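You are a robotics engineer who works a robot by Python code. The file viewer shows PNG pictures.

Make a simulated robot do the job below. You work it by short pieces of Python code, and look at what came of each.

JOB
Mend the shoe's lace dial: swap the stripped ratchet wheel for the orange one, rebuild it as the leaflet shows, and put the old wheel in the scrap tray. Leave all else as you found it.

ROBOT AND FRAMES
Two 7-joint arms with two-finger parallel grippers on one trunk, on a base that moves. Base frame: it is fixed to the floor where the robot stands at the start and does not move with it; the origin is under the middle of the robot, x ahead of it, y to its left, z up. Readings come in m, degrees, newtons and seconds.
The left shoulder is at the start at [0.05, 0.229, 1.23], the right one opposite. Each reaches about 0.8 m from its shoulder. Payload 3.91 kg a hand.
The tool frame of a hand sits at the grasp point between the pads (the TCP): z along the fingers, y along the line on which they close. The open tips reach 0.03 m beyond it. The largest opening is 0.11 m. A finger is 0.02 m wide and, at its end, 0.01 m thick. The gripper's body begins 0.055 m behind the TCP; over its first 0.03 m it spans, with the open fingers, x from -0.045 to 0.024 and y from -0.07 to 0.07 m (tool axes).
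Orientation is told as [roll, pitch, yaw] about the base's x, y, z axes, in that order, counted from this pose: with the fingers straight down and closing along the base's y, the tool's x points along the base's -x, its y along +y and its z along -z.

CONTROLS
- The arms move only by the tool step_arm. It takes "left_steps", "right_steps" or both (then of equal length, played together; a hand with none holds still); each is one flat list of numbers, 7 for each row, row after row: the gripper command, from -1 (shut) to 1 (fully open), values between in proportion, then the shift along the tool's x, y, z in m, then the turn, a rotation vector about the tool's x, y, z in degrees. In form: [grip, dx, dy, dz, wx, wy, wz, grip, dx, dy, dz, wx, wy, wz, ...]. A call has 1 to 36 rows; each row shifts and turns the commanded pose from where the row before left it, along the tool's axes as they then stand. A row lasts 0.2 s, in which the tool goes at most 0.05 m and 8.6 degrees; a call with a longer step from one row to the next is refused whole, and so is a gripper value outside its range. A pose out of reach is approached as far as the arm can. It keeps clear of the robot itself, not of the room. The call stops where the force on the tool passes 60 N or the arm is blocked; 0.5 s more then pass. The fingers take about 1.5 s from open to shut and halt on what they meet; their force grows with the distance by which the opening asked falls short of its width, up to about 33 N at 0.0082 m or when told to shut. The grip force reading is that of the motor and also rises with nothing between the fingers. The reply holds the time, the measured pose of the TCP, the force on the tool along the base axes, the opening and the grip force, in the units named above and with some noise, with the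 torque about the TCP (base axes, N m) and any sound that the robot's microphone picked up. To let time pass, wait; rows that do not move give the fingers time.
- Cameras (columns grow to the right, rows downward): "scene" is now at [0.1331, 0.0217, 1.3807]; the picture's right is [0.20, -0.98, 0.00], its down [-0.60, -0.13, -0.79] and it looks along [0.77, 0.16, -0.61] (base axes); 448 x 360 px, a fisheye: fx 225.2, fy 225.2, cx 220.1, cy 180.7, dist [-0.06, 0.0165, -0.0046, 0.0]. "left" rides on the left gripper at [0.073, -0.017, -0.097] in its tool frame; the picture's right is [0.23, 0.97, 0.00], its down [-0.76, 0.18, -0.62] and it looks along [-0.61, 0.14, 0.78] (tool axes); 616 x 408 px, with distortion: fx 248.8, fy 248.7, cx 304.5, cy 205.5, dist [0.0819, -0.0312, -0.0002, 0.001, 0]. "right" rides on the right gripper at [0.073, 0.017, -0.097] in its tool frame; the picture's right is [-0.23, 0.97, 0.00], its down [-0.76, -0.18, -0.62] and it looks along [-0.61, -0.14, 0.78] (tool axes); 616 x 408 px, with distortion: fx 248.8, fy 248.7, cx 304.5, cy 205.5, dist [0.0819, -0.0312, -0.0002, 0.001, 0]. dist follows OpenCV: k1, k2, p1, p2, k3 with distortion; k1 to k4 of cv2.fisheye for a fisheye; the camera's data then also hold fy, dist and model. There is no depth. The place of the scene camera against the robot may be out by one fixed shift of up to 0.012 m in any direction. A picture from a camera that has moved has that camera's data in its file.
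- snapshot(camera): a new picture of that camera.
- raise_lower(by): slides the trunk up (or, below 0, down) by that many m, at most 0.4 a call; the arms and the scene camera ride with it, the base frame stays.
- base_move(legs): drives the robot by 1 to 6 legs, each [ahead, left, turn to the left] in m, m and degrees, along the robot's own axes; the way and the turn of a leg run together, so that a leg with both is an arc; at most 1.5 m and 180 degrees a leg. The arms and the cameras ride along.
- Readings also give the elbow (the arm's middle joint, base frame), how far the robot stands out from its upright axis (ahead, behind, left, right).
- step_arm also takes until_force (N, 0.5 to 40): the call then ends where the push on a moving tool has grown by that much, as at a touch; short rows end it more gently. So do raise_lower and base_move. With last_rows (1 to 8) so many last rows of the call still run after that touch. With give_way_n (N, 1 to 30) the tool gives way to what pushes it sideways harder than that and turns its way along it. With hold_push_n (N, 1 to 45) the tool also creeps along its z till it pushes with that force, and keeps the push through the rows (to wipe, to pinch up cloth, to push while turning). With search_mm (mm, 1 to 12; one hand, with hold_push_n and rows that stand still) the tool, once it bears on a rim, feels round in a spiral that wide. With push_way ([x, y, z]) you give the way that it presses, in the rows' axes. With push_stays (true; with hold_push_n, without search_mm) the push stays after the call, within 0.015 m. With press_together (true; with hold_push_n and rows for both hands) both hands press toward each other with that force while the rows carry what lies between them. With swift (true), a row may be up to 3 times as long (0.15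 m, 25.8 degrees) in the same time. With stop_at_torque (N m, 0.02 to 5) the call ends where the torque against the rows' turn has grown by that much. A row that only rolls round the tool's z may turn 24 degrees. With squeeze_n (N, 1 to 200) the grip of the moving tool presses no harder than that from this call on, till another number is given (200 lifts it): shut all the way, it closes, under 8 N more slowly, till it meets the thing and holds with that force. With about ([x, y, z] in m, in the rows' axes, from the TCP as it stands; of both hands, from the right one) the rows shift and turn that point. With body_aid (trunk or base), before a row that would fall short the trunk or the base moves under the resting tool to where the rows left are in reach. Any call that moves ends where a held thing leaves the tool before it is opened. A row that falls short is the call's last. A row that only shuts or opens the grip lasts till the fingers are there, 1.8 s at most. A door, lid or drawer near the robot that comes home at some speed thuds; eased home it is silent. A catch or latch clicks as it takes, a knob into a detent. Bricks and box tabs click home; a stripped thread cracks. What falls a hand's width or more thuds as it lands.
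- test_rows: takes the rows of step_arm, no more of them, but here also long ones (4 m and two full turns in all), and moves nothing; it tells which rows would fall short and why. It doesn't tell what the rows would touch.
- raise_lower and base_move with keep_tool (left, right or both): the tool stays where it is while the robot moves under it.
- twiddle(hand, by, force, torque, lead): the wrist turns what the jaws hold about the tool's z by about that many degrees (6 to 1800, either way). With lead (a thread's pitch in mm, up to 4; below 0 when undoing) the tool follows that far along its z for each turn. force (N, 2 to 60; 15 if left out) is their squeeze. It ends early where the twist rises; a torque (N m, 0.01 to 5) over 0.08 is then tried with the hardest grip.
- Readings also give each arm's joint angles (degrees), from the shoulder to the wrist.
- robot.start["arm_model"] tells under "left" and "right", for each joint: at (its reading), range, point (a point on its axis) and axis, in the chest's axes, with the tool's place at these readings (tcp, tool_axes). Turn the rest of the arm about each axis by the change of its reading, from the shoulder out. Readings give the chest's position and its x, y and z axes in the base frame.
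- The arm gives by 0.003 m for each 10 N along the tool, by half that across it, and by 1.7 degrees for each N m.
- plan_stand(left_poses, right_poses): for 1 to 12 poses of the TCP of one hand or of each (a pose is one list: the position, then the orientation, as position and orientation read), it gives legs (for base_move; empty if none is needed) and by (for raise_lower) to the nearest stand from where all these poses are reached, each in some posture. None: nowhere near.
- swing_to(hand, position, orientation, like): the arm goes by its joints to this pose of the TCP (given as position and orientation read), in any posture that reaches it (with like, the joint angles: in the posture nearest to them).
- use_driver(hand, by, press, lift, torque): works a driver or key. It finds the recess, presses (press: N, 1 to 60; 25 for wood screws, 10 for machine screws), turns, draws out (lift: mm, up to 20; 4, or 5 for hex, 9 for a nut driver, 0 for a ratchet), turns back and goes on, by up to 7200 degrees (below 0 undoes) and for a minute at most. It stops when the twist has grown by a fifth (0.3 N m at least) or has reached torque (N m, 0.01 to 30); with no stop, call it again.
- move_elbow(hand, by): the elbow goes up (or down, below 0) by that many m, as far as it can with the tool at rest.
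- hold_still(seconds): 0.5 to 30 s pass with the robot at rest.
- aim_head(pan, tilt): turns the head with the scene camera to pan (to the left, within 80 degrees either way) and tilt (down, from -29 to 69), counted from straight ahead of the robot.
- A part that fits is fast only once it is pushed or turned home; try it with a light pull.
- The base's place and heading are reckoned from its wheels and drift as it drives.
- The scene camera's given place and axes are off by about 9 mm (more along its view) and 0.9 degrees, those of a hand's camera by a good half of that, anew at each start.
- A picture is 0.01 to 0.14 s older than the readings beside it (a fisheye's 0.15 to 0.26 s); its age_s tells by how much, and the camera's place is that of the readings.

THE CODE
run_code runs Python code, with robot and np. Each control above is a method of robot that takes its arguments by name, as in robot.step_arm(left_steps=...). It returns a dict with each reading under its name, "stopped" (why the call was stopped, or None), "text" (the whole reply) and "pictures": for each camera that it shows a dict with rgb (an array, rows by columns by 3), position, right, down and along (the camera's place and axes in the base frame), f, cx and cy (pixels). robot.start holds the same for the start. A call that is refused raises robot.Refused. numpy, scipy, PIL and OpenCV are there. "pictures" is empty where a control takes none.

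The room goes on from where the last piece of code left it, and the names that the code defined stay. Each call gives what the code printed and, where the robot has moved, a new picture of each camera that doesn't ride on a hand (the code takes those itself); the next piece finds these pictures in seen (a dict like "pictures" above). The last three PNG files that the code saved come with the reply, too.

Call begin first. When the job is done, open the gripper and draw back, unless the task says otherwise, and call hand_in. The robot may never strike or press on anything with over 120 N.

Request:
begin()

```text
The code runs in /workdir/runs/start0.
clock: 0.0
left_position: [0.2846, 0.2065, 1.2129]
left_orientation: [0.0, 0.0, 0.0]
left_contact_force: [0.0, -0.5, -0.8]
left_moment: [-0.05, 0.0, 0.02]
left_grip_width: 0.1101
left_gripper_force: 0.0
left_joint angles: [-12.3, 132.0, 42.7, 130.3, -43.5, 80.3, -123.0]
left_elbow: [0.1116, 0.4492, 1.4393]
right_position: [0.4035, -0.1084, 1.1289]
right_orientation: [0.1, -0.2, -0.1]
right_contact_force: [0.1, 0.7, 0.8]
right_moment: [0.01, 0.0, -0.02]
right_grip_width: 0.1102
right_gripper_force: 0.0
right_joint angles: [95.9, 35.0, -80.2, 110.1, -80.9, 100.5, -103.5]
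right_elbow: [0.3163, -0.3899, 1.257]
trunk travel left (down, up): [-0.45, 0.053]
robot x, y, heading: [0.0024, -0.0023, 0.1]
stands out: [0.447, 0.295, 0.521, 0.452]
chest position: [0.0001, 0.0004, 1.2293]
chest axes: [[1.0, 0.0, 0.0], [0.0, 1.0, 0.0], [0.0, 0.0, 1.0]]
head pan, tilt: [11.8, 37.8]
at 0 s; pictures: scene
```

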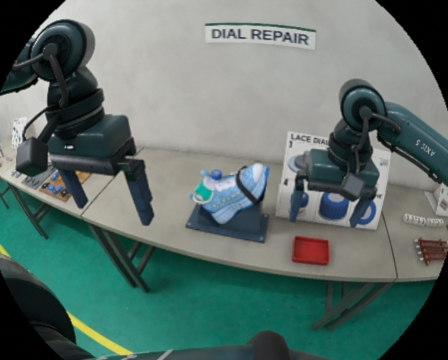

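```python
from PIL import Image
import cv2, json
print(robot.start.keys())
for k,v in robot.start.items():
    if k not in('pictures','text'): print(k, v)
def save(p,name,scale=2):
    im=Image.fromarray(np.asarray(p['rgb']).astype(np.uint8))
    im=im.resize((im.width*scale,im.height*scale),Image.LANCZOS)
    im.save(name)
for c in ['scene','left','right']:
    r=robot.snapshot(camera=c)
    p=r['pictures'][c]
    print(c,{k:v for k,v in p.items() if k!='rgb'})
    save(p,c+'.png',3 if c=='scene' else 2)
```

```text
dict_keys(['stopped', 'text', 'clock', 'left_position', 'left_orientation', 'left_contact_force', 'left_moment', 'left_grip_width', 'left_gripper_force', 'left_joint angles', 'left_elbow', 'right_position', 'right_orientation', 'right_contact_force', 'right_moment', 'right_grip_width', 'right_gripper_force', 'right_joint angles', 'right_elbow', 'trunk travel left (down, up)', 'robot x, y, heading', 'stands out', 'chest position', 'chest axes', 'head pan, tilt', 'pictures', 'arm_model'])
stopped None
clock 0.0
left_position [0.2846, 0.2065, 1.2129]
left_orientation [0.0, 0.0, 0.0]
left_contact_force [0.0, -0.5, -0.8]
left_moment [-0.05, 0.0, 0.02]
left_grip_width 0.1101
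left_gripper_force 0.0
left_joint angles [-12.3, 132.0, 42.7, 130.3, -43.5, 80.3, -123.0]
left_elbow [0.1116, 0.4492, 1.4393]
right_position [0.4035, -0.1084, 1.1289]
right_orientation [0.1, -0.2, -0.1]
right_contact_force [0.1, 0.7, 0.8]
right_moment [0.01, 0.0, -0.02]
right_grip_width 0.1102
right_gripper_force 0.0
right_joint angles [95.9, 35.0, -80.2, 110.1, -80.9, 100.5, -103.5]
right_elbow [0.3163, -0.3899, 1.257]
trunk travel left (down, up) [-0.45, 0.053]
robot x, y, heading [0.0024, -0.0023, 0.1]
stands out [0.447, 0.295, 0.521, 0.452]
chest position [0.0001, 0.0004, 1.2293]
chest axes [[1.0, 0.0, 0.0], [0.0, 1.0, 0.0], [0.0, 0.0, 1.0]]
head pan, tilt [11.8, 37.8]
arm_model {'left': {'at': [-12.3, 132.0, 42.66, 130.35, -43.47, 80.35, -123.01], 'range': [[-66.0, 170.0], [-23.0, 147.0], [-147.0, 147.0], [2.0, 144.0], [-164.0, 164.0], [-115.0, 115.0], [-172.0, 172.0]], 'point': [[0.05, 0.1646, 0.0], [0.05, 0.229, 0.0], [0.0633, 0.2981, 0.0608], [0.1107, 0.4503, 0.2094], [0.1751, 0.3764, 0.2076], [0.2847, 0.2077, 0.1734], [0.2847, 0.2077, 0.1184]], 'axis': [[0.0, -1.0, 0.0], [0.9771, 0.0, -0.213], [-0.1425, -0.7431, -0.6538], [0.5457, 0.4921, -0.6783], [-0.5371, 0.8267, 0.1677], [0.8386, 0.5448, 0.0], [0.0, 0.0, 1.0]], 'slides': [False, False, False, False, False, False, False], 'tcp': [0.2847, 0.2077, -0.0166], 'tool_axes': [[-1.0, 0.0, 0.0], [0.0, 1.0, 0.0], [0.0, 0.0, -1.0]]}, 'right': {'at': [95.87, 34.97, -80.24, 110.1, -80.87, 100.5, -103.51], 'range': [[-66.0, 170.0], [-23.0, 147.0], [-147.0, 147.0], [2.0, 144.0], [-164.0, 164.0], [-115.0, 115.0], [-172.0, 172.0]], 'point': [[0.05, -0.1646, 0.0], [0.05, -0.229, 0.0], [0.1258, -0.2823, 0.0078], [0.3136, -0.3905, 0.0305], [0.3548, -0.304, 0.0513], [0.402, -0.1091, 0.0888], [0.4021, -0.109, 0.0338]], 'axis': [[0.0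, -1.0, 0.0], [0.1022, 0.0, -0.9948], [0.8152, -0.5731, 0.0838], [-0.1974, -0.1389, 0.9704], [0.2313, 0.9554, 0.1838], [-0.9719, 0.2354, -0.0006], [0.0009, 0.0013, -1.0]], 'slides': [False, False, False, False, False, False, False], 'tcp': [0.4022, -0.1089, -0.1012], 'tool_axes': [[-1.0, 0.0018, -0.0009], [0.0018, 1.0, 0.0013], [0.0009, 0.0013, -1.0]]}}
scene {'position': array([0.1331, 0.0217, 1.3807]), 'right': array([ 0.2049, -0.9788,  0.    ]), 'down': array([-0.5997, -0.1255, -0.7903]), 'along': array([ 0.7736,  0.1619, -0.6127]), 'f': 225.2, 'cx': 220.1, 'cy': 180.7, 'fy': 225.2, 'dist': array([-0.06  ,  0.0165, -0.0046,  0.    ]), 'model': 'fisheye', 'age_s': 0.172}
left {'position': array([0.2128, 0.1904, 1.3117]), 'right': array([-0.2266,  0.974 , -0.0011]), 'down': array([0.7623, 0.1781, 0.6222]), 'along': array([ 0.6062,  0.1402, -0.7828]), 'f': 248.8, 'cx': 304.5, 'cy': 205.5, 'fy': 248.7, 'dist': array([ 0.0819, -0.0312, -0.0002,  0.001 ,  0.    ]), 'model': 'radial', 'age_s': 0.028}
right {'position': array([ 0.3285, -0.0925,  1.2261]), 'right': array([2.302e-01, 9.731e-01, 6.000e-04]), 'down': array([ 0.7604, -0.1802,  0.624 ]), 'along': array([ 0.6073, -0.1431, -0.7815]), 'f': 248.8, 'cx': 304.5, 'cy': 205.5, 'fy': 248.7, 'dist': array([ 0.0819, -0.0312, -0.0002,  0.001 ,  0.    ]), 'model': 'radial', 'age_s': 0.052}
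at 0 s; pictures: scene.png, left.png, right.png
```

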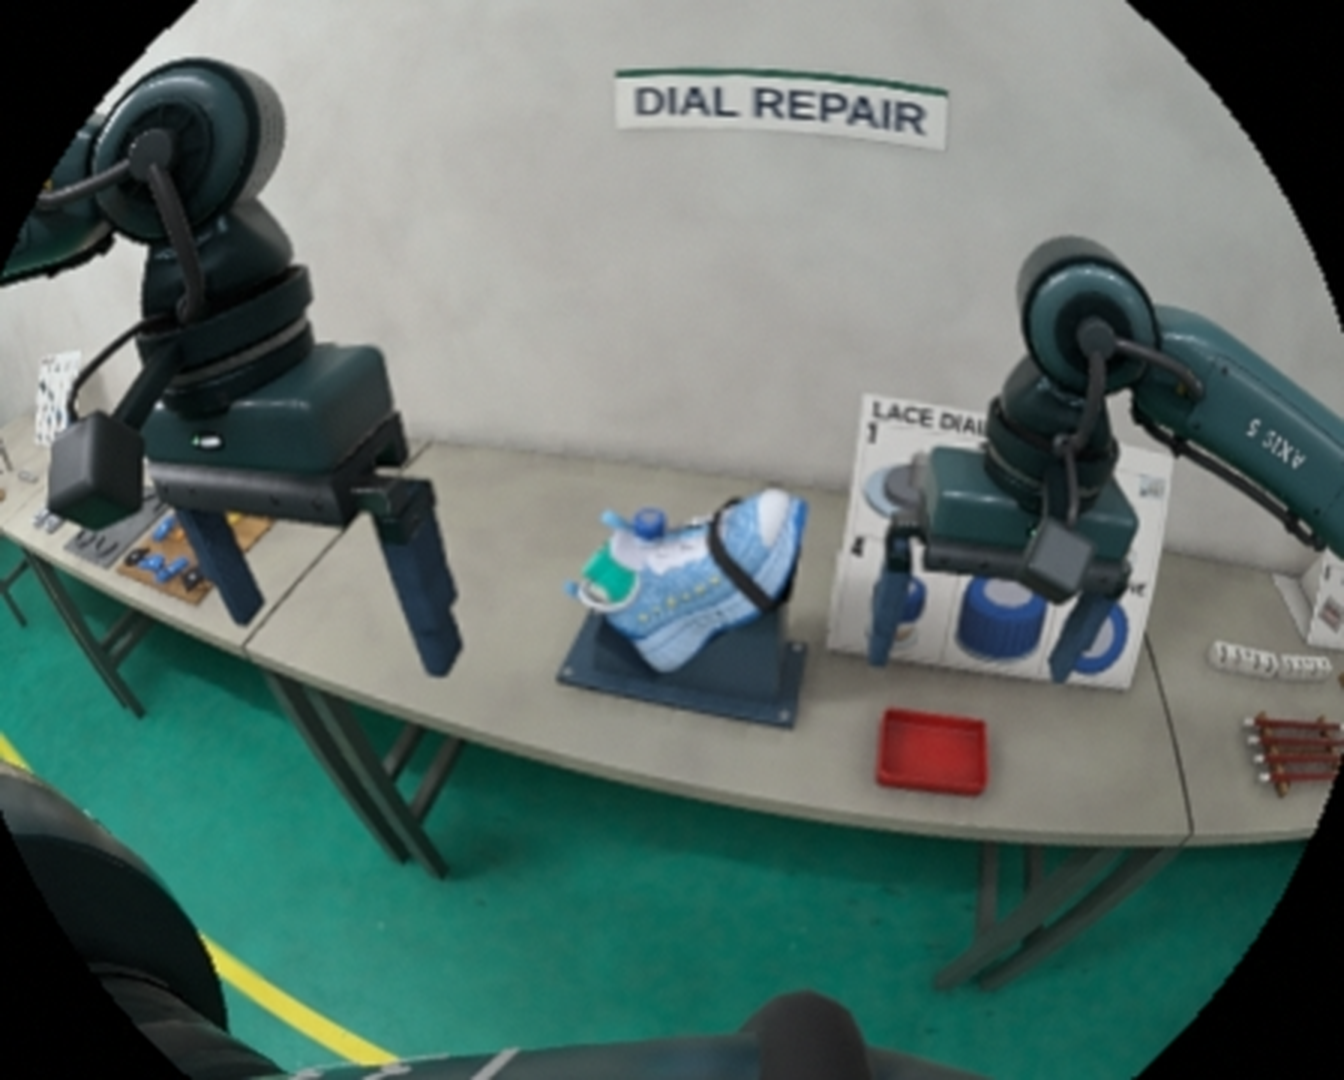

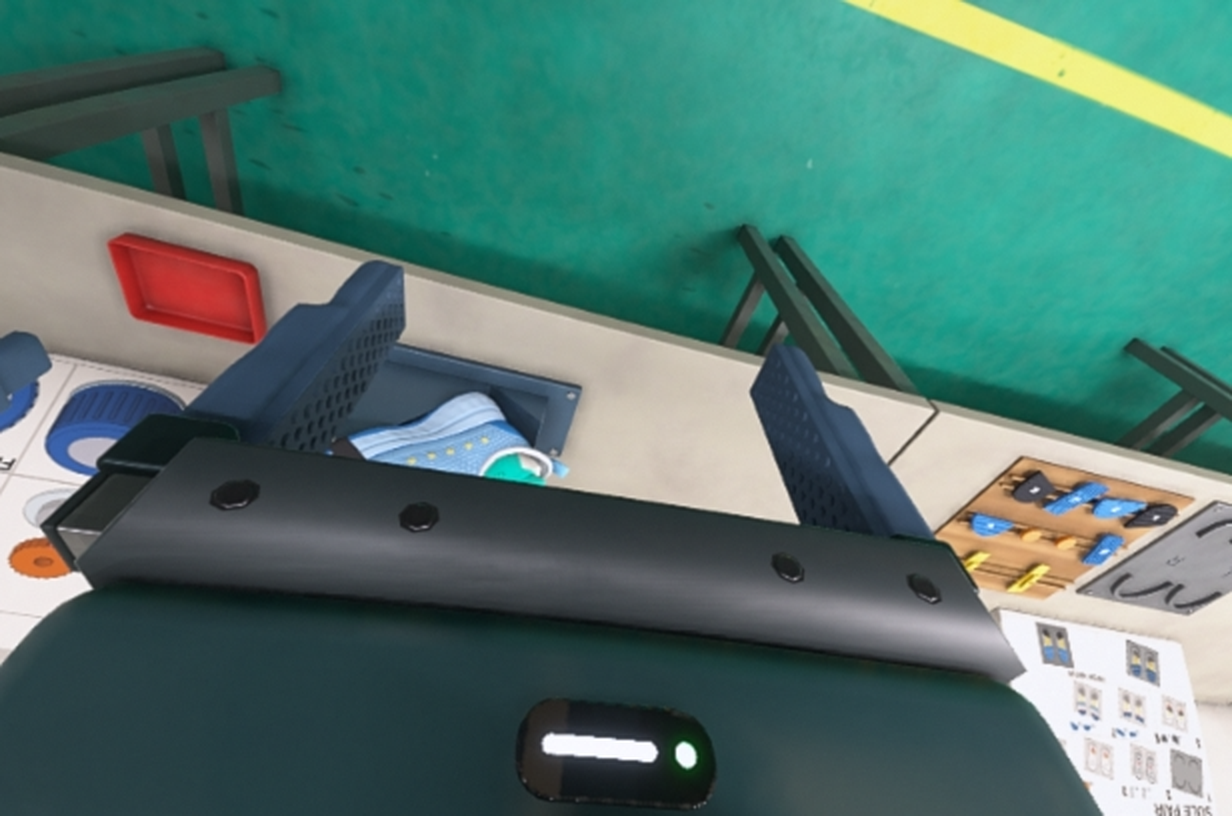

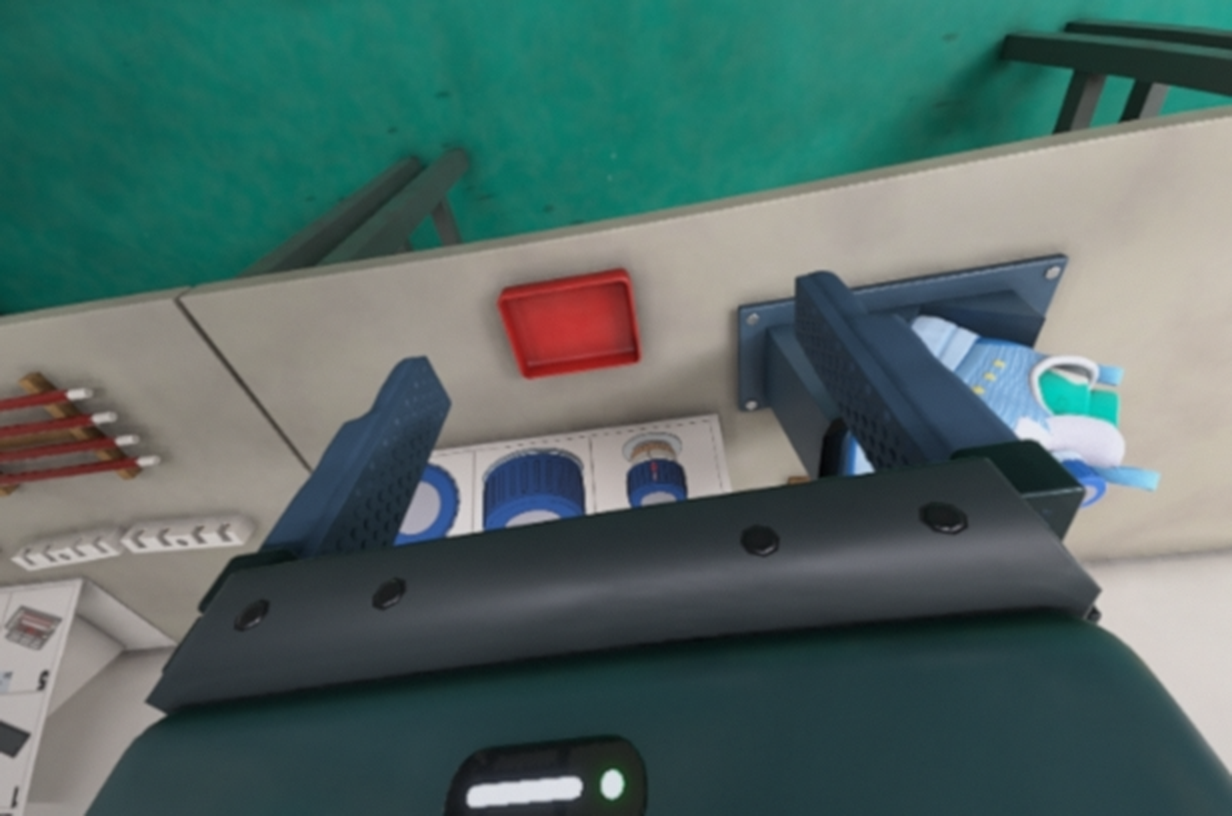

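```python
from scipy.spatial.transform import Rotation as Rot
R0=np.diag([-1.,1,-1])
def R_of(o): return Rot.from_euler('xyz',o,degrees=True).as_matrix()@R0
def o_of(R): return Rot.from_matrix(R@R0.T).as_euler('xyz',degrees=True)
def Kof(p): return np.array([[p['f'],0,p['cx']],[0,p['fy'],p['cy']],[0,0,1.]])
def Rc(p):
    M=np.array([p['right'],p['down'],p['along']]).T
    U,S,Vt=np.linalg.svd(M); return U@Vt
def ray(p,u,v):
    pt=np.array([[[u,v]]],float)
    if p['model']=='fisheye': n=cv2.fisheye.undistortPoints(pt,Kof(p),np.array(p['dist']))[0,0]
    else: n=cv2.undistortPointsIter(pt,Kof(p),np.array(p['dist']),None,None,(3,100,1e-9))[0,0]
    d=Rc(p)@np.array([n[0],n[1],1.]); return np.array(p['position']),d/np.linalg.norm(d)
def proj(p,X):
    X=np.atleast_2d(np.array(X,float)); c=(X-np.array(p['position']))@Rc(p)
    if p['model']=='fisheye': q=cv2.fisheye.projectPoints(c[None],np.zeros(3),np.zeros(3),Kof(p),np.array(p['dist']))[0][0]
    else: q=cv2.projectPoints(c,np.zeros(3),np.zeros(3),Kof(p),np.array(p['dist']))[0][:,0]
    return q
def tri(rays):
    A=np.zeros((3,3));b=np.zeros(3)
    for o,d in rays:
        M=np.eye(3)-np.outer(d,d);A+=M;b+=M@o
    X=np.linalg.solve(A,b)
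    return X,[float(np.linalg.norm(np.cross(X-o,d))) for o,d in rays]
def onz(p,u,v,z):
    o,d=ray(p,u,v); return o+d*(z-o[2])/d[2]
def snap(c): return robot.snapshot(camera=c)['pictures'][c]
P0={c:snap(c) for c in ['scene','left','right']}
s,l,r_=P0['scene'],P0['left'],P0['right']
def f3(u,v): return ((u+.5)/3-.5,(v+.5)/3-.5)
def f2(u,v): return ((u+.5)/2-.5,(v+.5)/2-.5)
np.set_printoptions(precision=4,suppress=True)
print('tray',tri([ray(s,*f3(932,755)),ray(l,*f2(188,292)),ray(r_,*f2(570,325))]))
print('screw near left',tri([ray(s,*f3(568,673)),ray(l,*f2(571,396)),ray(r_,*f2(1052,272))]))
print('screw near right',tri([ray(s,*f3(784,715)),ray(r_,*f2(753,318))]))
print('dial',tri([ray(s,*f3(650,520)),ray(r_,*f2(1085,487))]))
print('leaflet bl',tri([ray(s,*f3(828,648)),ray(r_,*f2(717,415))]))
print('table seam',tri([ray(s,*f3(1192,833)),ray(r_,*f2(180,297))]))
print('table seam L',tri([ray(s,*f3(245,648)),ray(l,*f2(936,408))]))
```

```text
tray (array([ 0.538 , -0.1771,  0.8245]), [0.003939523843535691, 0.0018634640073725962, 0.002904270872594001])
screw near left (array([0.5904, 0.226 , 0.8131]), [0.004796859333006909, 0.004002185314854401, 0.000814910013771153])
screw near right (array([ 0.5629, -0.0172,  0.8357]), [0.0032892772829507776, 0.0032892772829506535])
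dial (array([0.6272, 0.1364, 1.0092]), [0.004457654965769255, 0.004457654965769187])
leaflet bl (array([ 0.6624, -0.0586,  0.8393]), [0.003574301825825411, 0.003574301825825391])
table seam (array([ 0.4394, -0.5024,  0.824 ]), [0.008494647465133266, 0.008494647465133136])
table seam L (array([0.5084, 0.6679, 0.813 ]), [0.007257642794819549, 0.007257642794819611])
at 0 s; pictures: none, as the robot has not moved
```

```python
S={'r':robot.hold_still(seconds=0.5)}
G={'left':1.0,'right':1.0}
def upd(r):
    S['r']=r; return r
def pose(h): 
    r=S['r']; return np.array(r[h+'_position']),R_of(r[h+'_orientation'])
def rows_to(p0,Ra,p1,Rb,g,vmax=0.03,wmax=7.0,n=None):
    rv=Rot.from_matrix(Ra.T@Rb).as_rotvec()
    if n is None: n=int(max(1,np.ceil(np.linalg.norm(p1-p0)/vmax),np.ceil(np.degrees(np.linalg.norm(rv))/wmax)))
    rows=[];R=Ra.copy()
    for i in range(n):
        d=R.T@((p1-p0)/n)
        rows.append([g,*d,*np.degrees(rv/n)])
        R=R@Rot.from_rotvec(rv/n).as_matrix()
    return rows
def flat(rows): return [float(x) for r in rows for x in r]
def brief(r,h):
    print(h,'pos',np.array(r[h+'_position']),'ori',r[h+'_orientation'],'F',r[h+'_contact_force'],'M',r[h+'_moment'],'w',r[h+'_grip_width'],'gf',r[h+'_gripper_force'],'stopped:',r['stopped'],'t',r['clock'])
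    extra=[ln for ln in r['text'].split('\n') if not ln.startswith(('clock','left_','right_','trunk travel','robot x','stands out','chest ','head pan'))]
    if extra: print('   ',extra)
def step(h,rows,quiet=False,**kw):
    r=upd(robot.step_arm(**{h+'_steps':flat(rows)},**kw))
    if not quiet: brief(r,h)
    return r
def goto(h,p=None,o=None,g=None,vmax=0.03,wmax=7.0,quiet=False,test=False,**kw):
    p0,Ra=pose(h)
    p1=p0 if p is None else np.array(p,float)
    Rb=Ra if o is None else (R_of(o) if np.ndim(o)==1 else o)
    if g is not None and not test: G[h]=g
    rows=rows_to(p0,Ra,p1,Rb,G[h],vmax,wmax)
    if test: 
        print(robot.test_rows(**{h+'_steps':flat(rows_to(p0,Ra,p1,Rb,G[h],1,400,n=min(36,len(rows))))})['text']); return
    for i in range(0,len(rows),36):
        r=step(h,rows[i:i+36],quiet=True,**kw)
        if r['stopped']: break
    if not quiet: brief(r,h)
    return r
def view(p,name,scale=2,crop=None,flip=None):
    im=Image.fromarray(np.asarray(p['rgb']).astype(np.uint8))
    if crop is not None: im=im.crop(crop)
    im=im.resize((int(im.width*scale),int(im.height*scale)),Image.BICUBIC)
    if flip: im=im.rotate(180)
    im.save(name)
goto('right',[0.50,-0.22,1.13],[0,-40,0],test=True)
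```

```text
every row is in reach
at 1 s; pictures: scene
```

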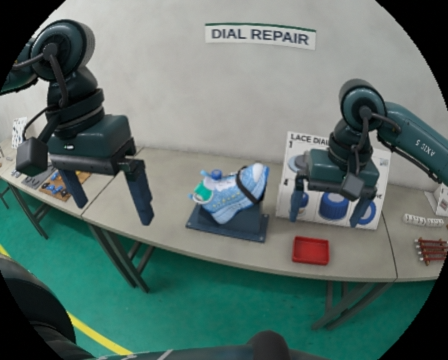

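```python
goto('right',[0.54,-0.22,1.11],[0,-45,0])
p=snap('right'); view(p,'a.png',2,flip=True); PL1=p
```

```text
right pos [ 0.5387 -0.2221  1.1109] ori [0.0, -44.7, 0.0] F [0.9, -0.7, -0.5] M [0.0, 0.02, -0.02] w 0.1102 gf 0.0 stopped: None t 2.5
    ["right joints allow a turn about the tool's z of: [330.0, -60.0]"]
at 2 s; pictures: scene, a.png
```

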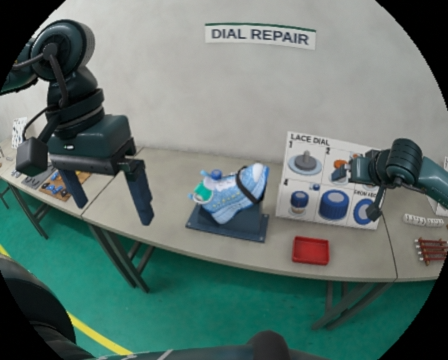

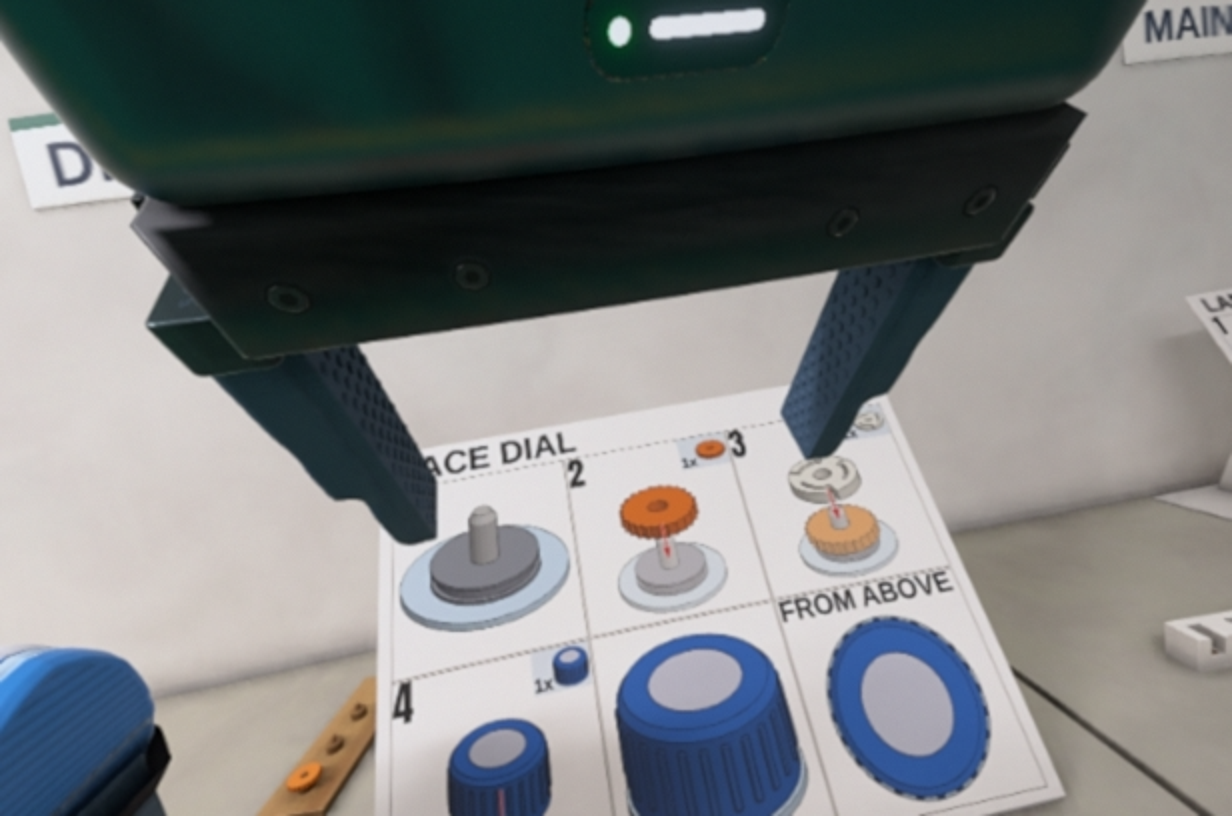

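```python
goto('right',[0.60,-0.23,1.02],[0,-45,0])
p=snap('right'); view(p,'a.png',2.5,flip=True); PL2=p
goto('right',[0.59,-0.21,0.96],[0,-45,0])
p=snap('right'); view(p,'b.png',2.5,flip=True); PL3=p
```

```text
right pos [ 0.603  -0.2281  1.0191] ori [0.2, -45.1, 0.0] F [0.3, 0.4, -0.3] M [0.0, 0.01, 0.01] w 0.1102 gf 0.0 stopped: None t 3.7
    ["right joints allow a turn about the tool's z of: [330.0, -90.0]"]
right pos [ 0.5864 -0.2112  0.9594] ori [0.1, -45.2, 0.0] F [0.4, -0.1, -0.4] M [-0.04, -0.03, -0.02] w 0.1102 gf 0.0 stopped: None t 4.7
    ["right joints allow a turn about the tool's z of: [310.0, -100.0]"]
at 5 s; pictures: scene, a.png, b.png
```

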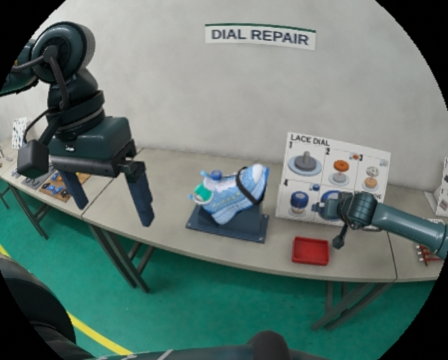

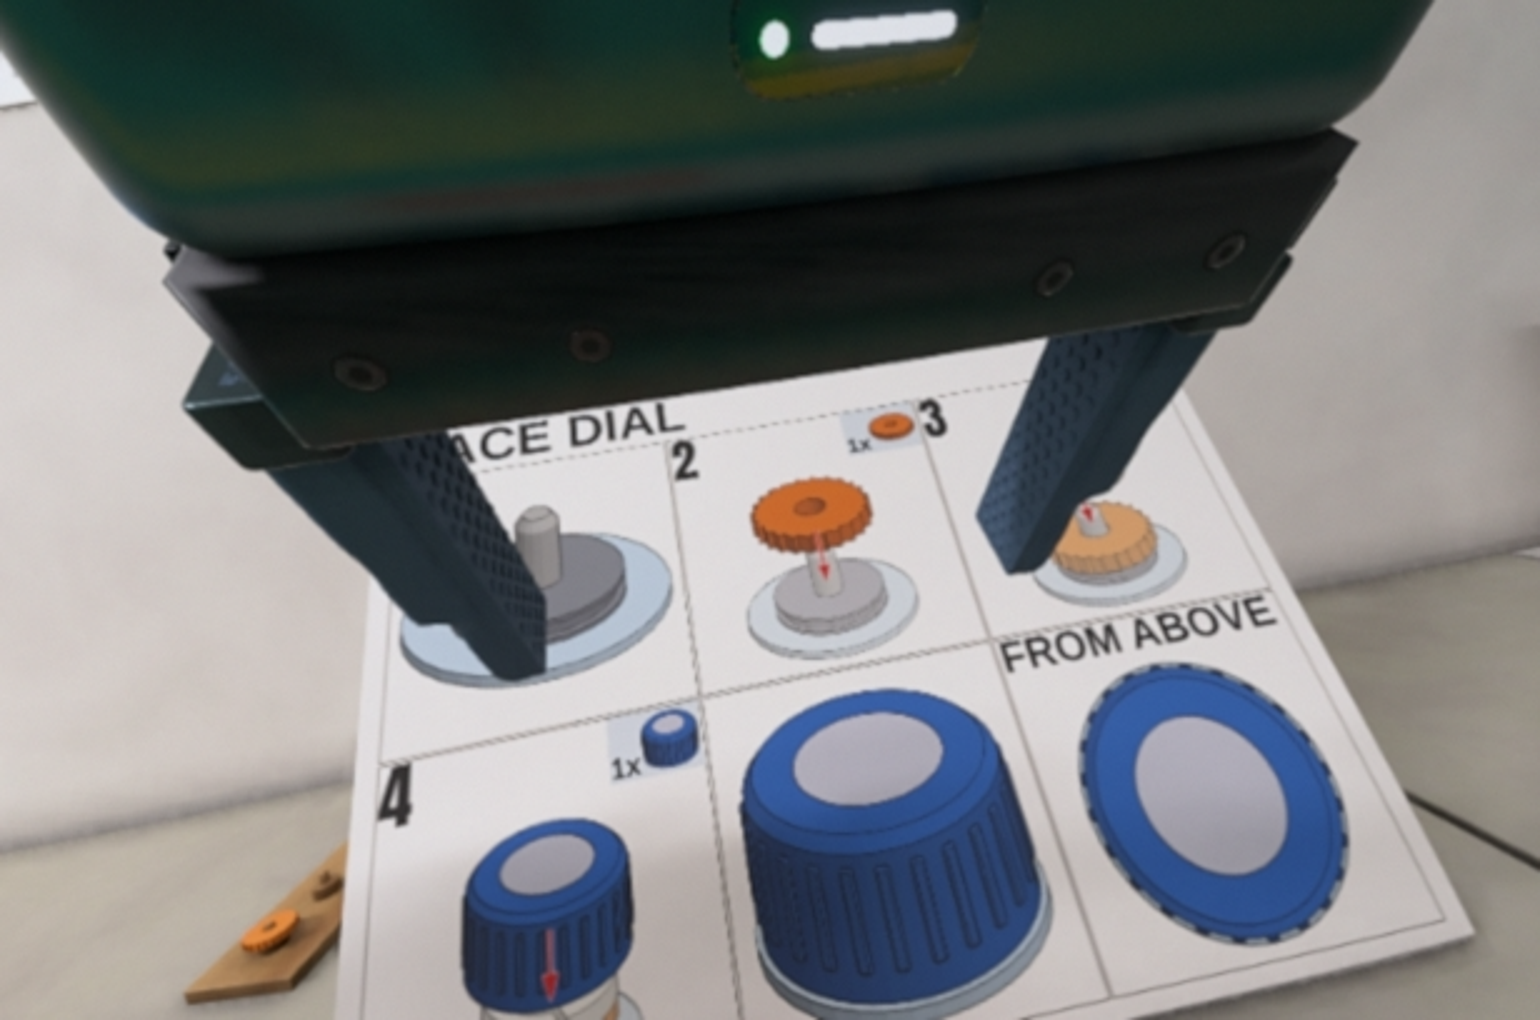

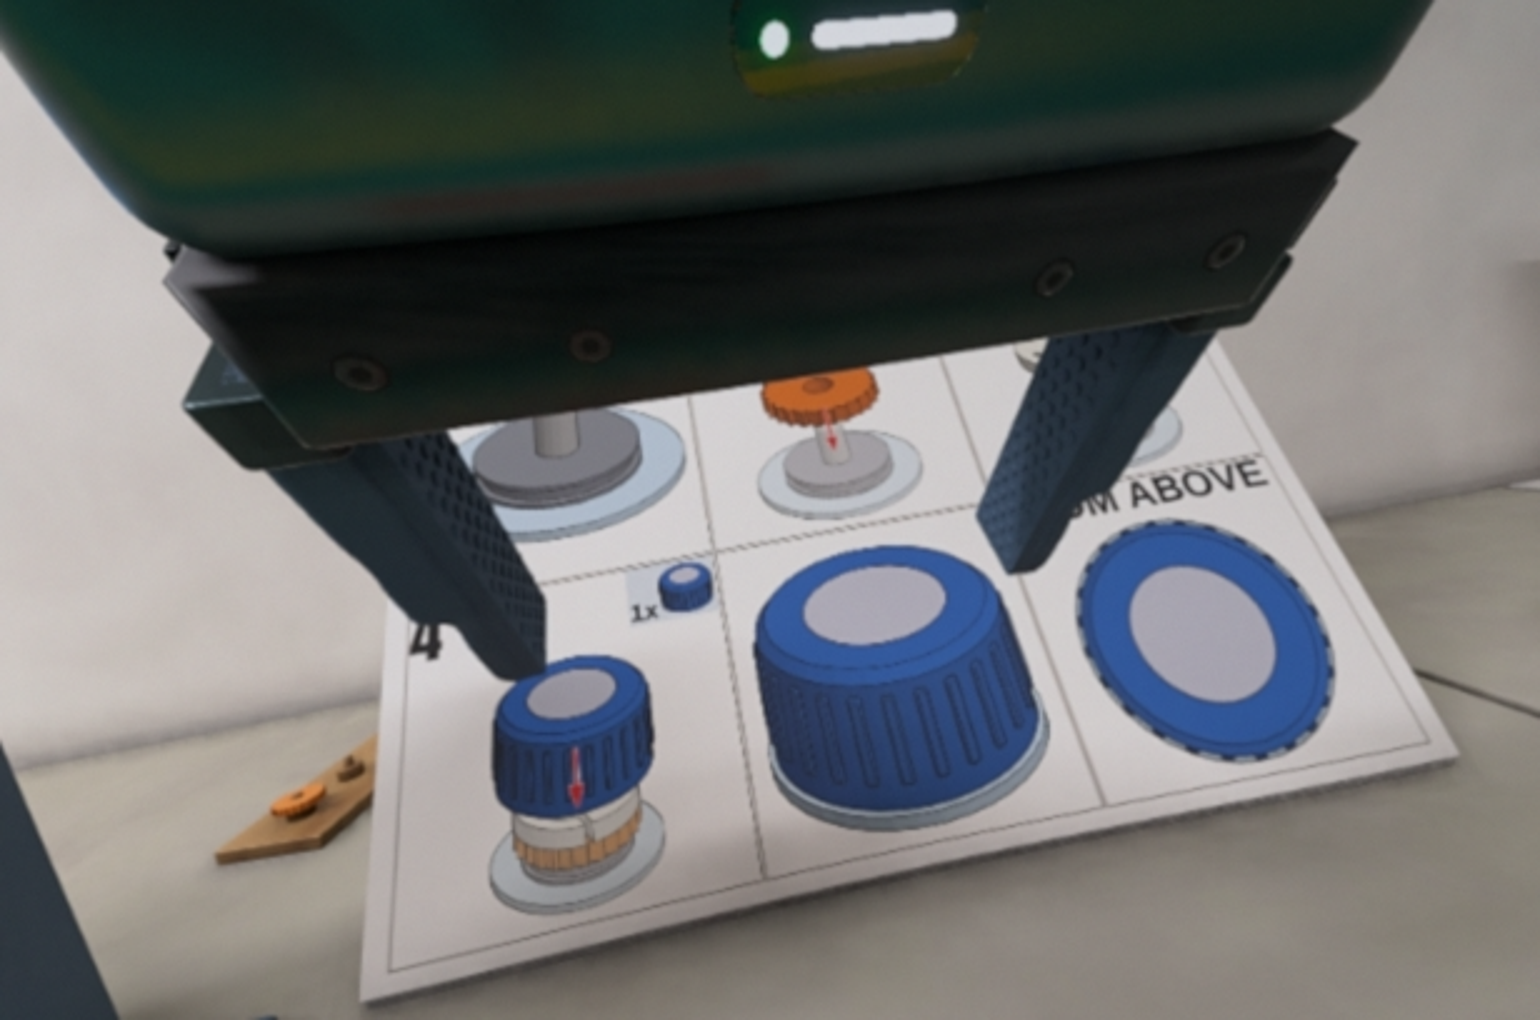

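```python
goto('right',[0.58,-0.25,1.03],[0,-45,0])
goto('right',[0.64,-0.31,1.07],[0,-45,0])
p=snap('right'); view(p,'a.png',2.5,flip=True); PL4=p
view(p,'b.png',6,crop=(180,60,400,240),flip=True)
```

```text
right pos [ 0.5816 -0.2504  1.0285] ori [-0.6, -45.1, 0.0] F [-0.1, -0.2, -0.1] M [0.04, -0.01, -0.02] w 0.1102 gf 0.1 stopped: None t 5.6
    ["right joints allow a turn about the tool's z of: [330.0, -90.0]"]
right pos [ 0.6395 -0.3115  1.0711] ori [0.2, -44.8, 0.0] F [-0.6, -0.2, -0.4] M [0.02, -0.01, 0.01] w 0.1102 gf 0.1 stopped: None t 6.9
    ["right joints allow a turn about the tool's z of: [350.0, -40.0]"]
at 7 s; pictures: scene, a.png, b.png
```

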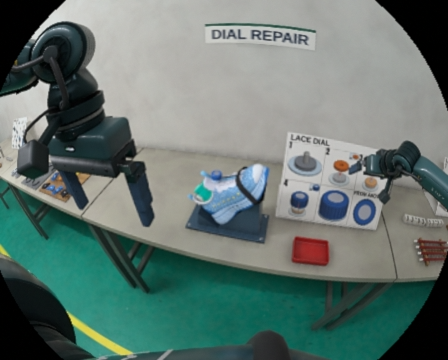

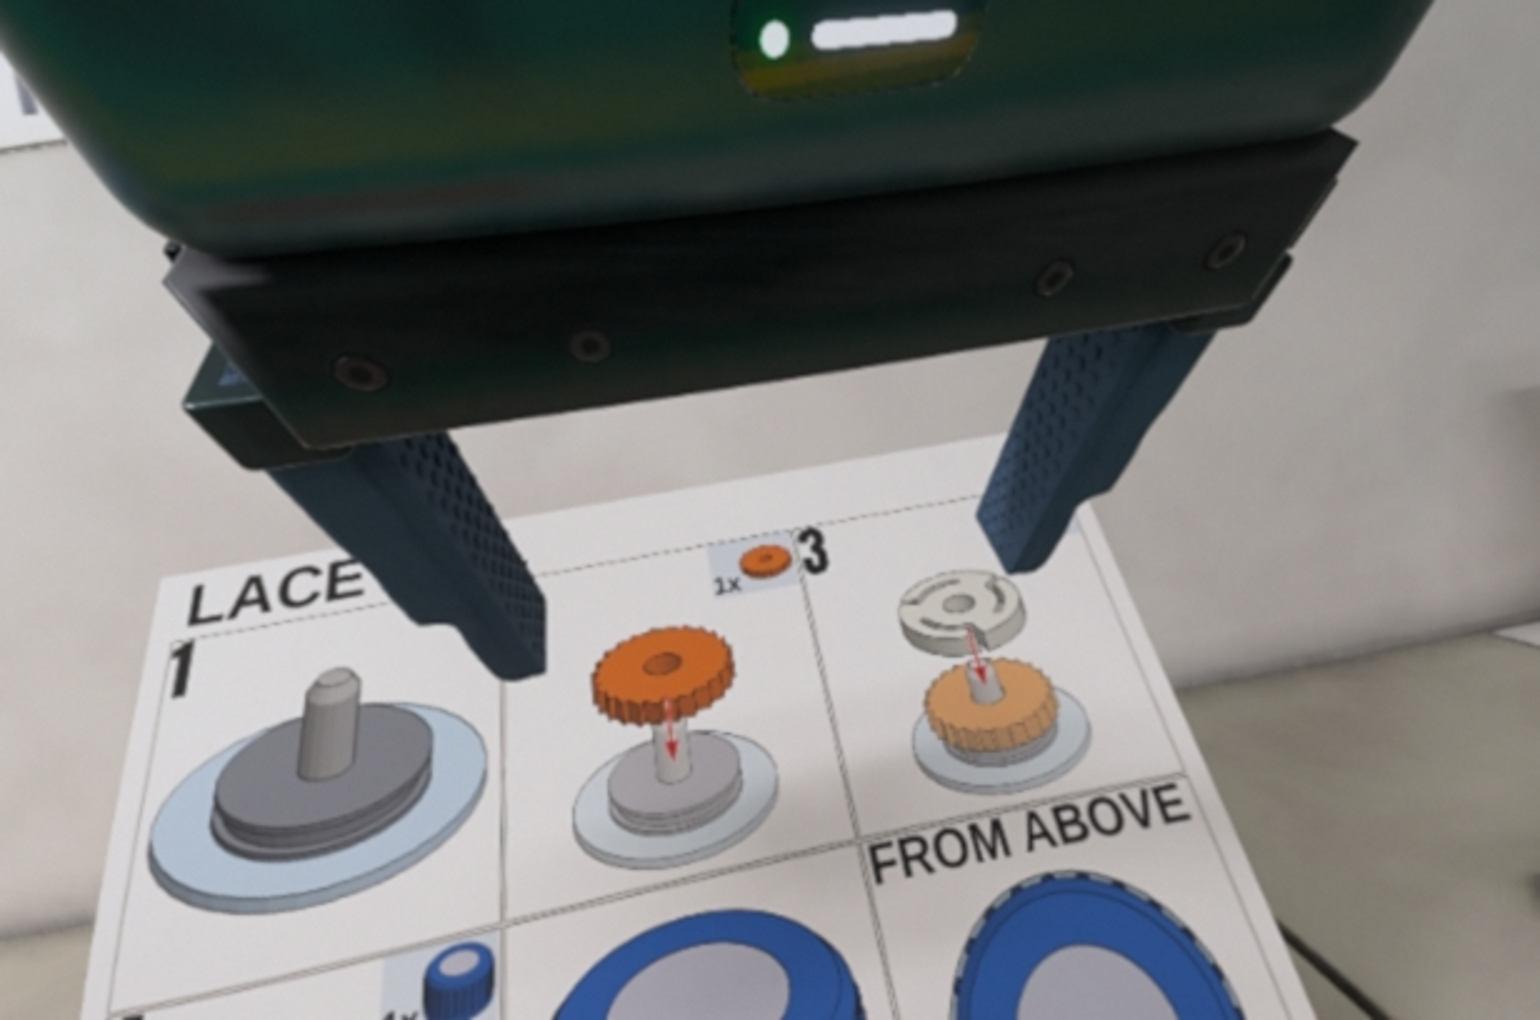

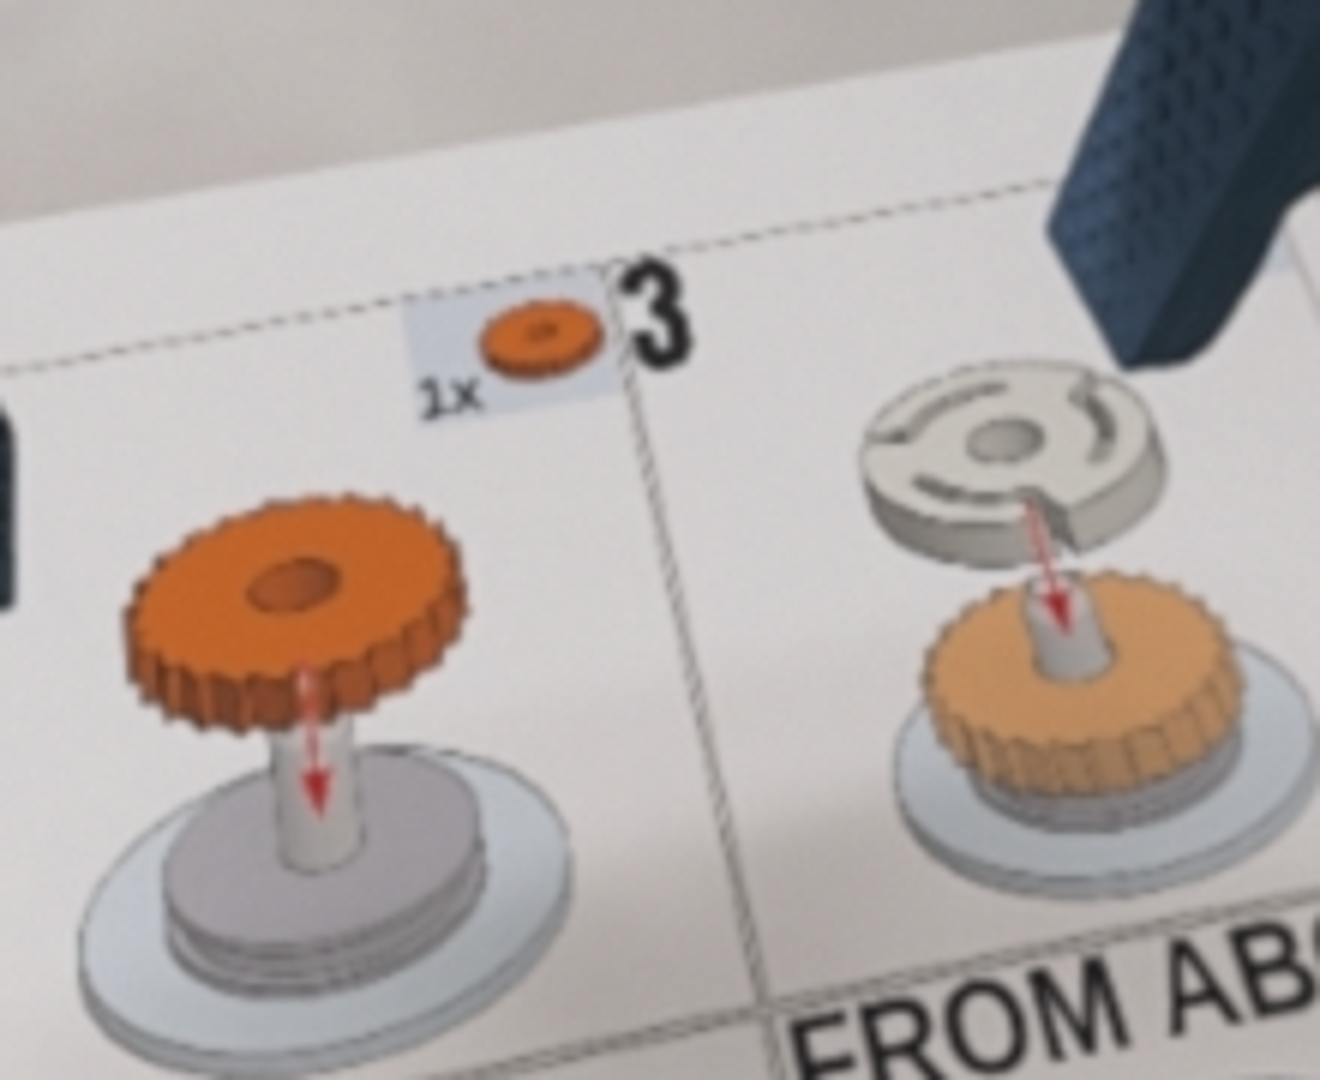

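```python
def uf(u,v,sc,crop=(0,0,616,408)):
    # pixel in flipped, scaled view -> raw
    return (crop[2]-(u+.5)/sc-.5, crop[3]-(v+.5)/sc-.5)
print('orange',tri([ray(PL1,*uf(305,775,2)),ray(PL2,*uf(270,929,2.5)),ray(PL3,*uf(298,798,2.5))]))
print('peg2',tri([ray(PL1,*uf(336,744,2)),ray(PL2,*uf(326,886,2.5)),ray(PL3,*uf(350,769,2.5))]))
print('leaf top left',tri([ray(PL4,*uf(162,578,2.5)),ray(s,*f3(864,395))]))
print('leaf top right',tri([ray(PL1,*uf(880,375,2)),ray(s,*f3(1172,455))]))
print('leaf bot left',tri([ray(PL3,*uf(361,1002,2.5)),ray(r_,*f2(717,415))]))
print('leaf bot right',tri([ray(PL3,*uf(1458,758,2.5)),ray(PL1,*uf(1064,797,2))]))
goto('right',[0.56,-0.2,1.17],[0,-30,0])
goto('right',[0.68,-0.02,1.17],[0,-20,0],test=True)
```

```text
orange (array([0.8423, 0.0396, 0.8186]), [0.0005484352032039269, 0.0009927192958316831, 0.0007166249865256411])
peg2 (array([0.8748, 0.0296, 0.8152]), [0.0006347846549310632, 0.0006776857936303188, 0.0008355643576056243])
leaf top left (array([ 0.8438, -0.0648,  1.0669]), [0.0016505492652510443, 0.0016505492652509586])
leaf top right (array([ 0.8912, -0.5388,  1.0464]), [0.002689405481046337, 0.0026894054810462456])
leaf bot left (array([ 0.6864, -0.0583,  0.8085]), [0.0017371594957938815, 0.0017371594957937978])
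leaf bot right (array([ 0.6657, -0.4729,  0.8048]), [0.00048277865142217234, 0.00048277865142238956])
right pos [ 0.5603 -0.1985  1.1695] ori [-0.1, -30.2, 0.1] F [-0.8, 0.4, 0.2] M [0.01, 0.02, -0.01] w 0.1102 gf 0.0 stopped: None t 8.7
    ["right joints allow a turn about the tool's z of: [310.0, -40.0]"]
right hand would fall short: row 8 (row 8: the arm is stretched; short by 0.004 m and 0.0 degrees; the last pose is in reach with the trunk moved by 0.05 m; with body_aid the robot looks for a place from which the rows are in reach)
at 9 s; pictures: scene
```

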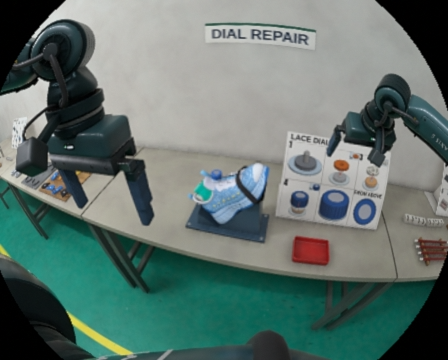

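```python
goto('right',[0.66,-0.0,1.17],[0,-25,0])
p=snap('right'); view(p,'a.png',2.5,flip=True); PA=p
goto('right',[0.60,0.08,1.13],[0,-15,0],test=True)
```

```text
right pos [0.6581 0.0022 1.1703] ori [-0.1, -24.7, 0.1] F [-0.8, -0.6, 0.3] M [-0.03, 0.0, 0.04] w 0.1102 gf 0.0 stopped: None t 10.8
    ["right joints allow a turn about the tool's z of: [310.0, -30.0]"]
every row is in reach
at 11 s; pictures: scene, a.png
```

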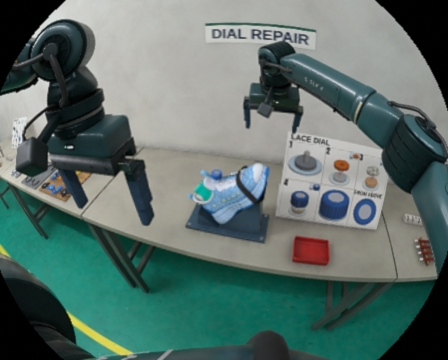

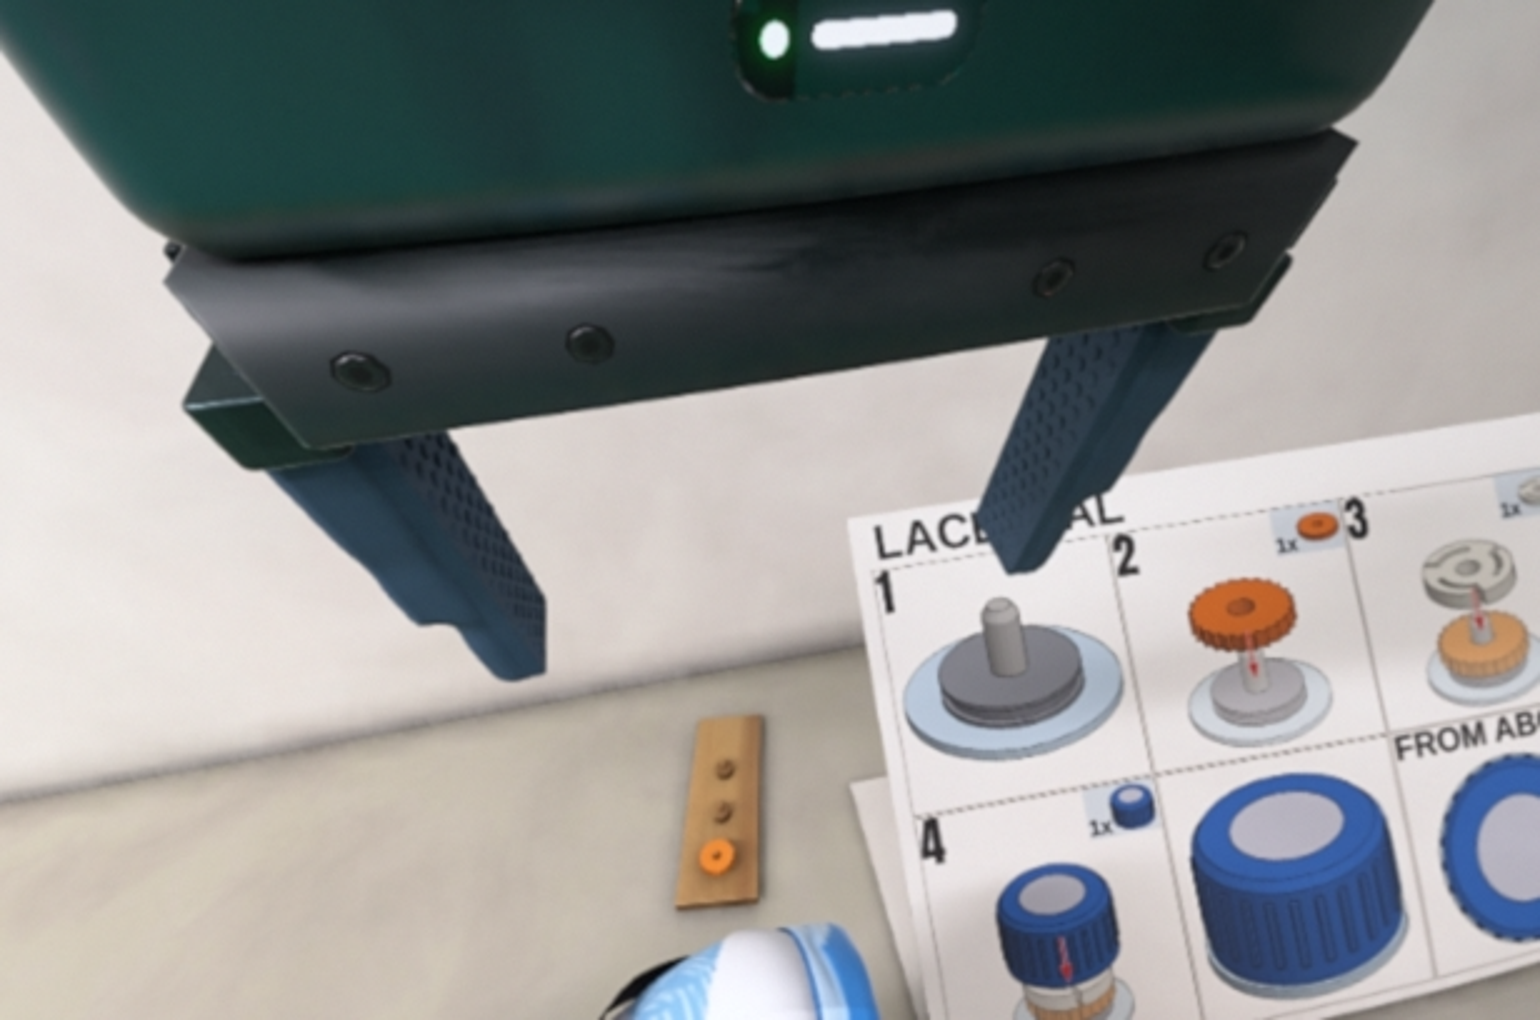

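```python
print('orange',tri([ray(PL1,*uf(305,775,2)),ray(PL2,*uf(270,929,2.5)),ray(PL3,*uf(298,798,2.5)),ray(PA,*uf(716,856,2.5))]))
print('leaf top left',tri([ray(PL4,*uf(162,578,2.5)),ray(PA,*uf(848,519,2.5))]))
goto('right',[0.60,0.08,1.14],[0,0,0])
p=snap('right'); view(p,'a.png',2.5,flip=True); PB=p
goto('right',[0.61,0.13,1.11],[0,0,0])
p=snap('right'); view(p,'b.png',2.5,flip=True); PC=p
```

```text
orange (array([0.8434, 0.0409, 0.8176]), [0.0009737041179330571, 0.0010189198634488333, 0.0009169808600732237, 0.0016697032821635467])
leaf top left (array([ 0.8398, -0.0656,  1.0646]), [0.001343719322576154, 0.0013437193225763657])
right pos [0.6271 0.039  1.1552] ori [0.2, -12.3, 0.0] F [-0.2, -0.1, 0.2] M [-0.01, 0.02, -0.01] w 0.1102 gf 0.1 stopped: None t 12.0
    ['right hand out of reach, approached as far as the arm can: row 3 (row 3: the arm is stretched; short by 0.024 m and 6.0 degrees)', "right joints allow a turn about the tool's z of: [40.0, -20.0]"]
right pos [0.6268 0.0416 1.1541] ori [0.1, -12.3, 0.0] F [-0.5, 0.1, 0.3] M [-0.01, 0.0, 0.01] w 0.1102 gf 0.2 stopped: None t 12.6
    ['right hand out of reach, approached as far as the arm can: row 1 (row 1: the arm is stretched; short by 0.025 m and 3.0 degrees)', "right joints allow a turn about the tool's z of: [320.0, -20.0]"]
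at 13 s; pictures: scene, a.png, b.png
```

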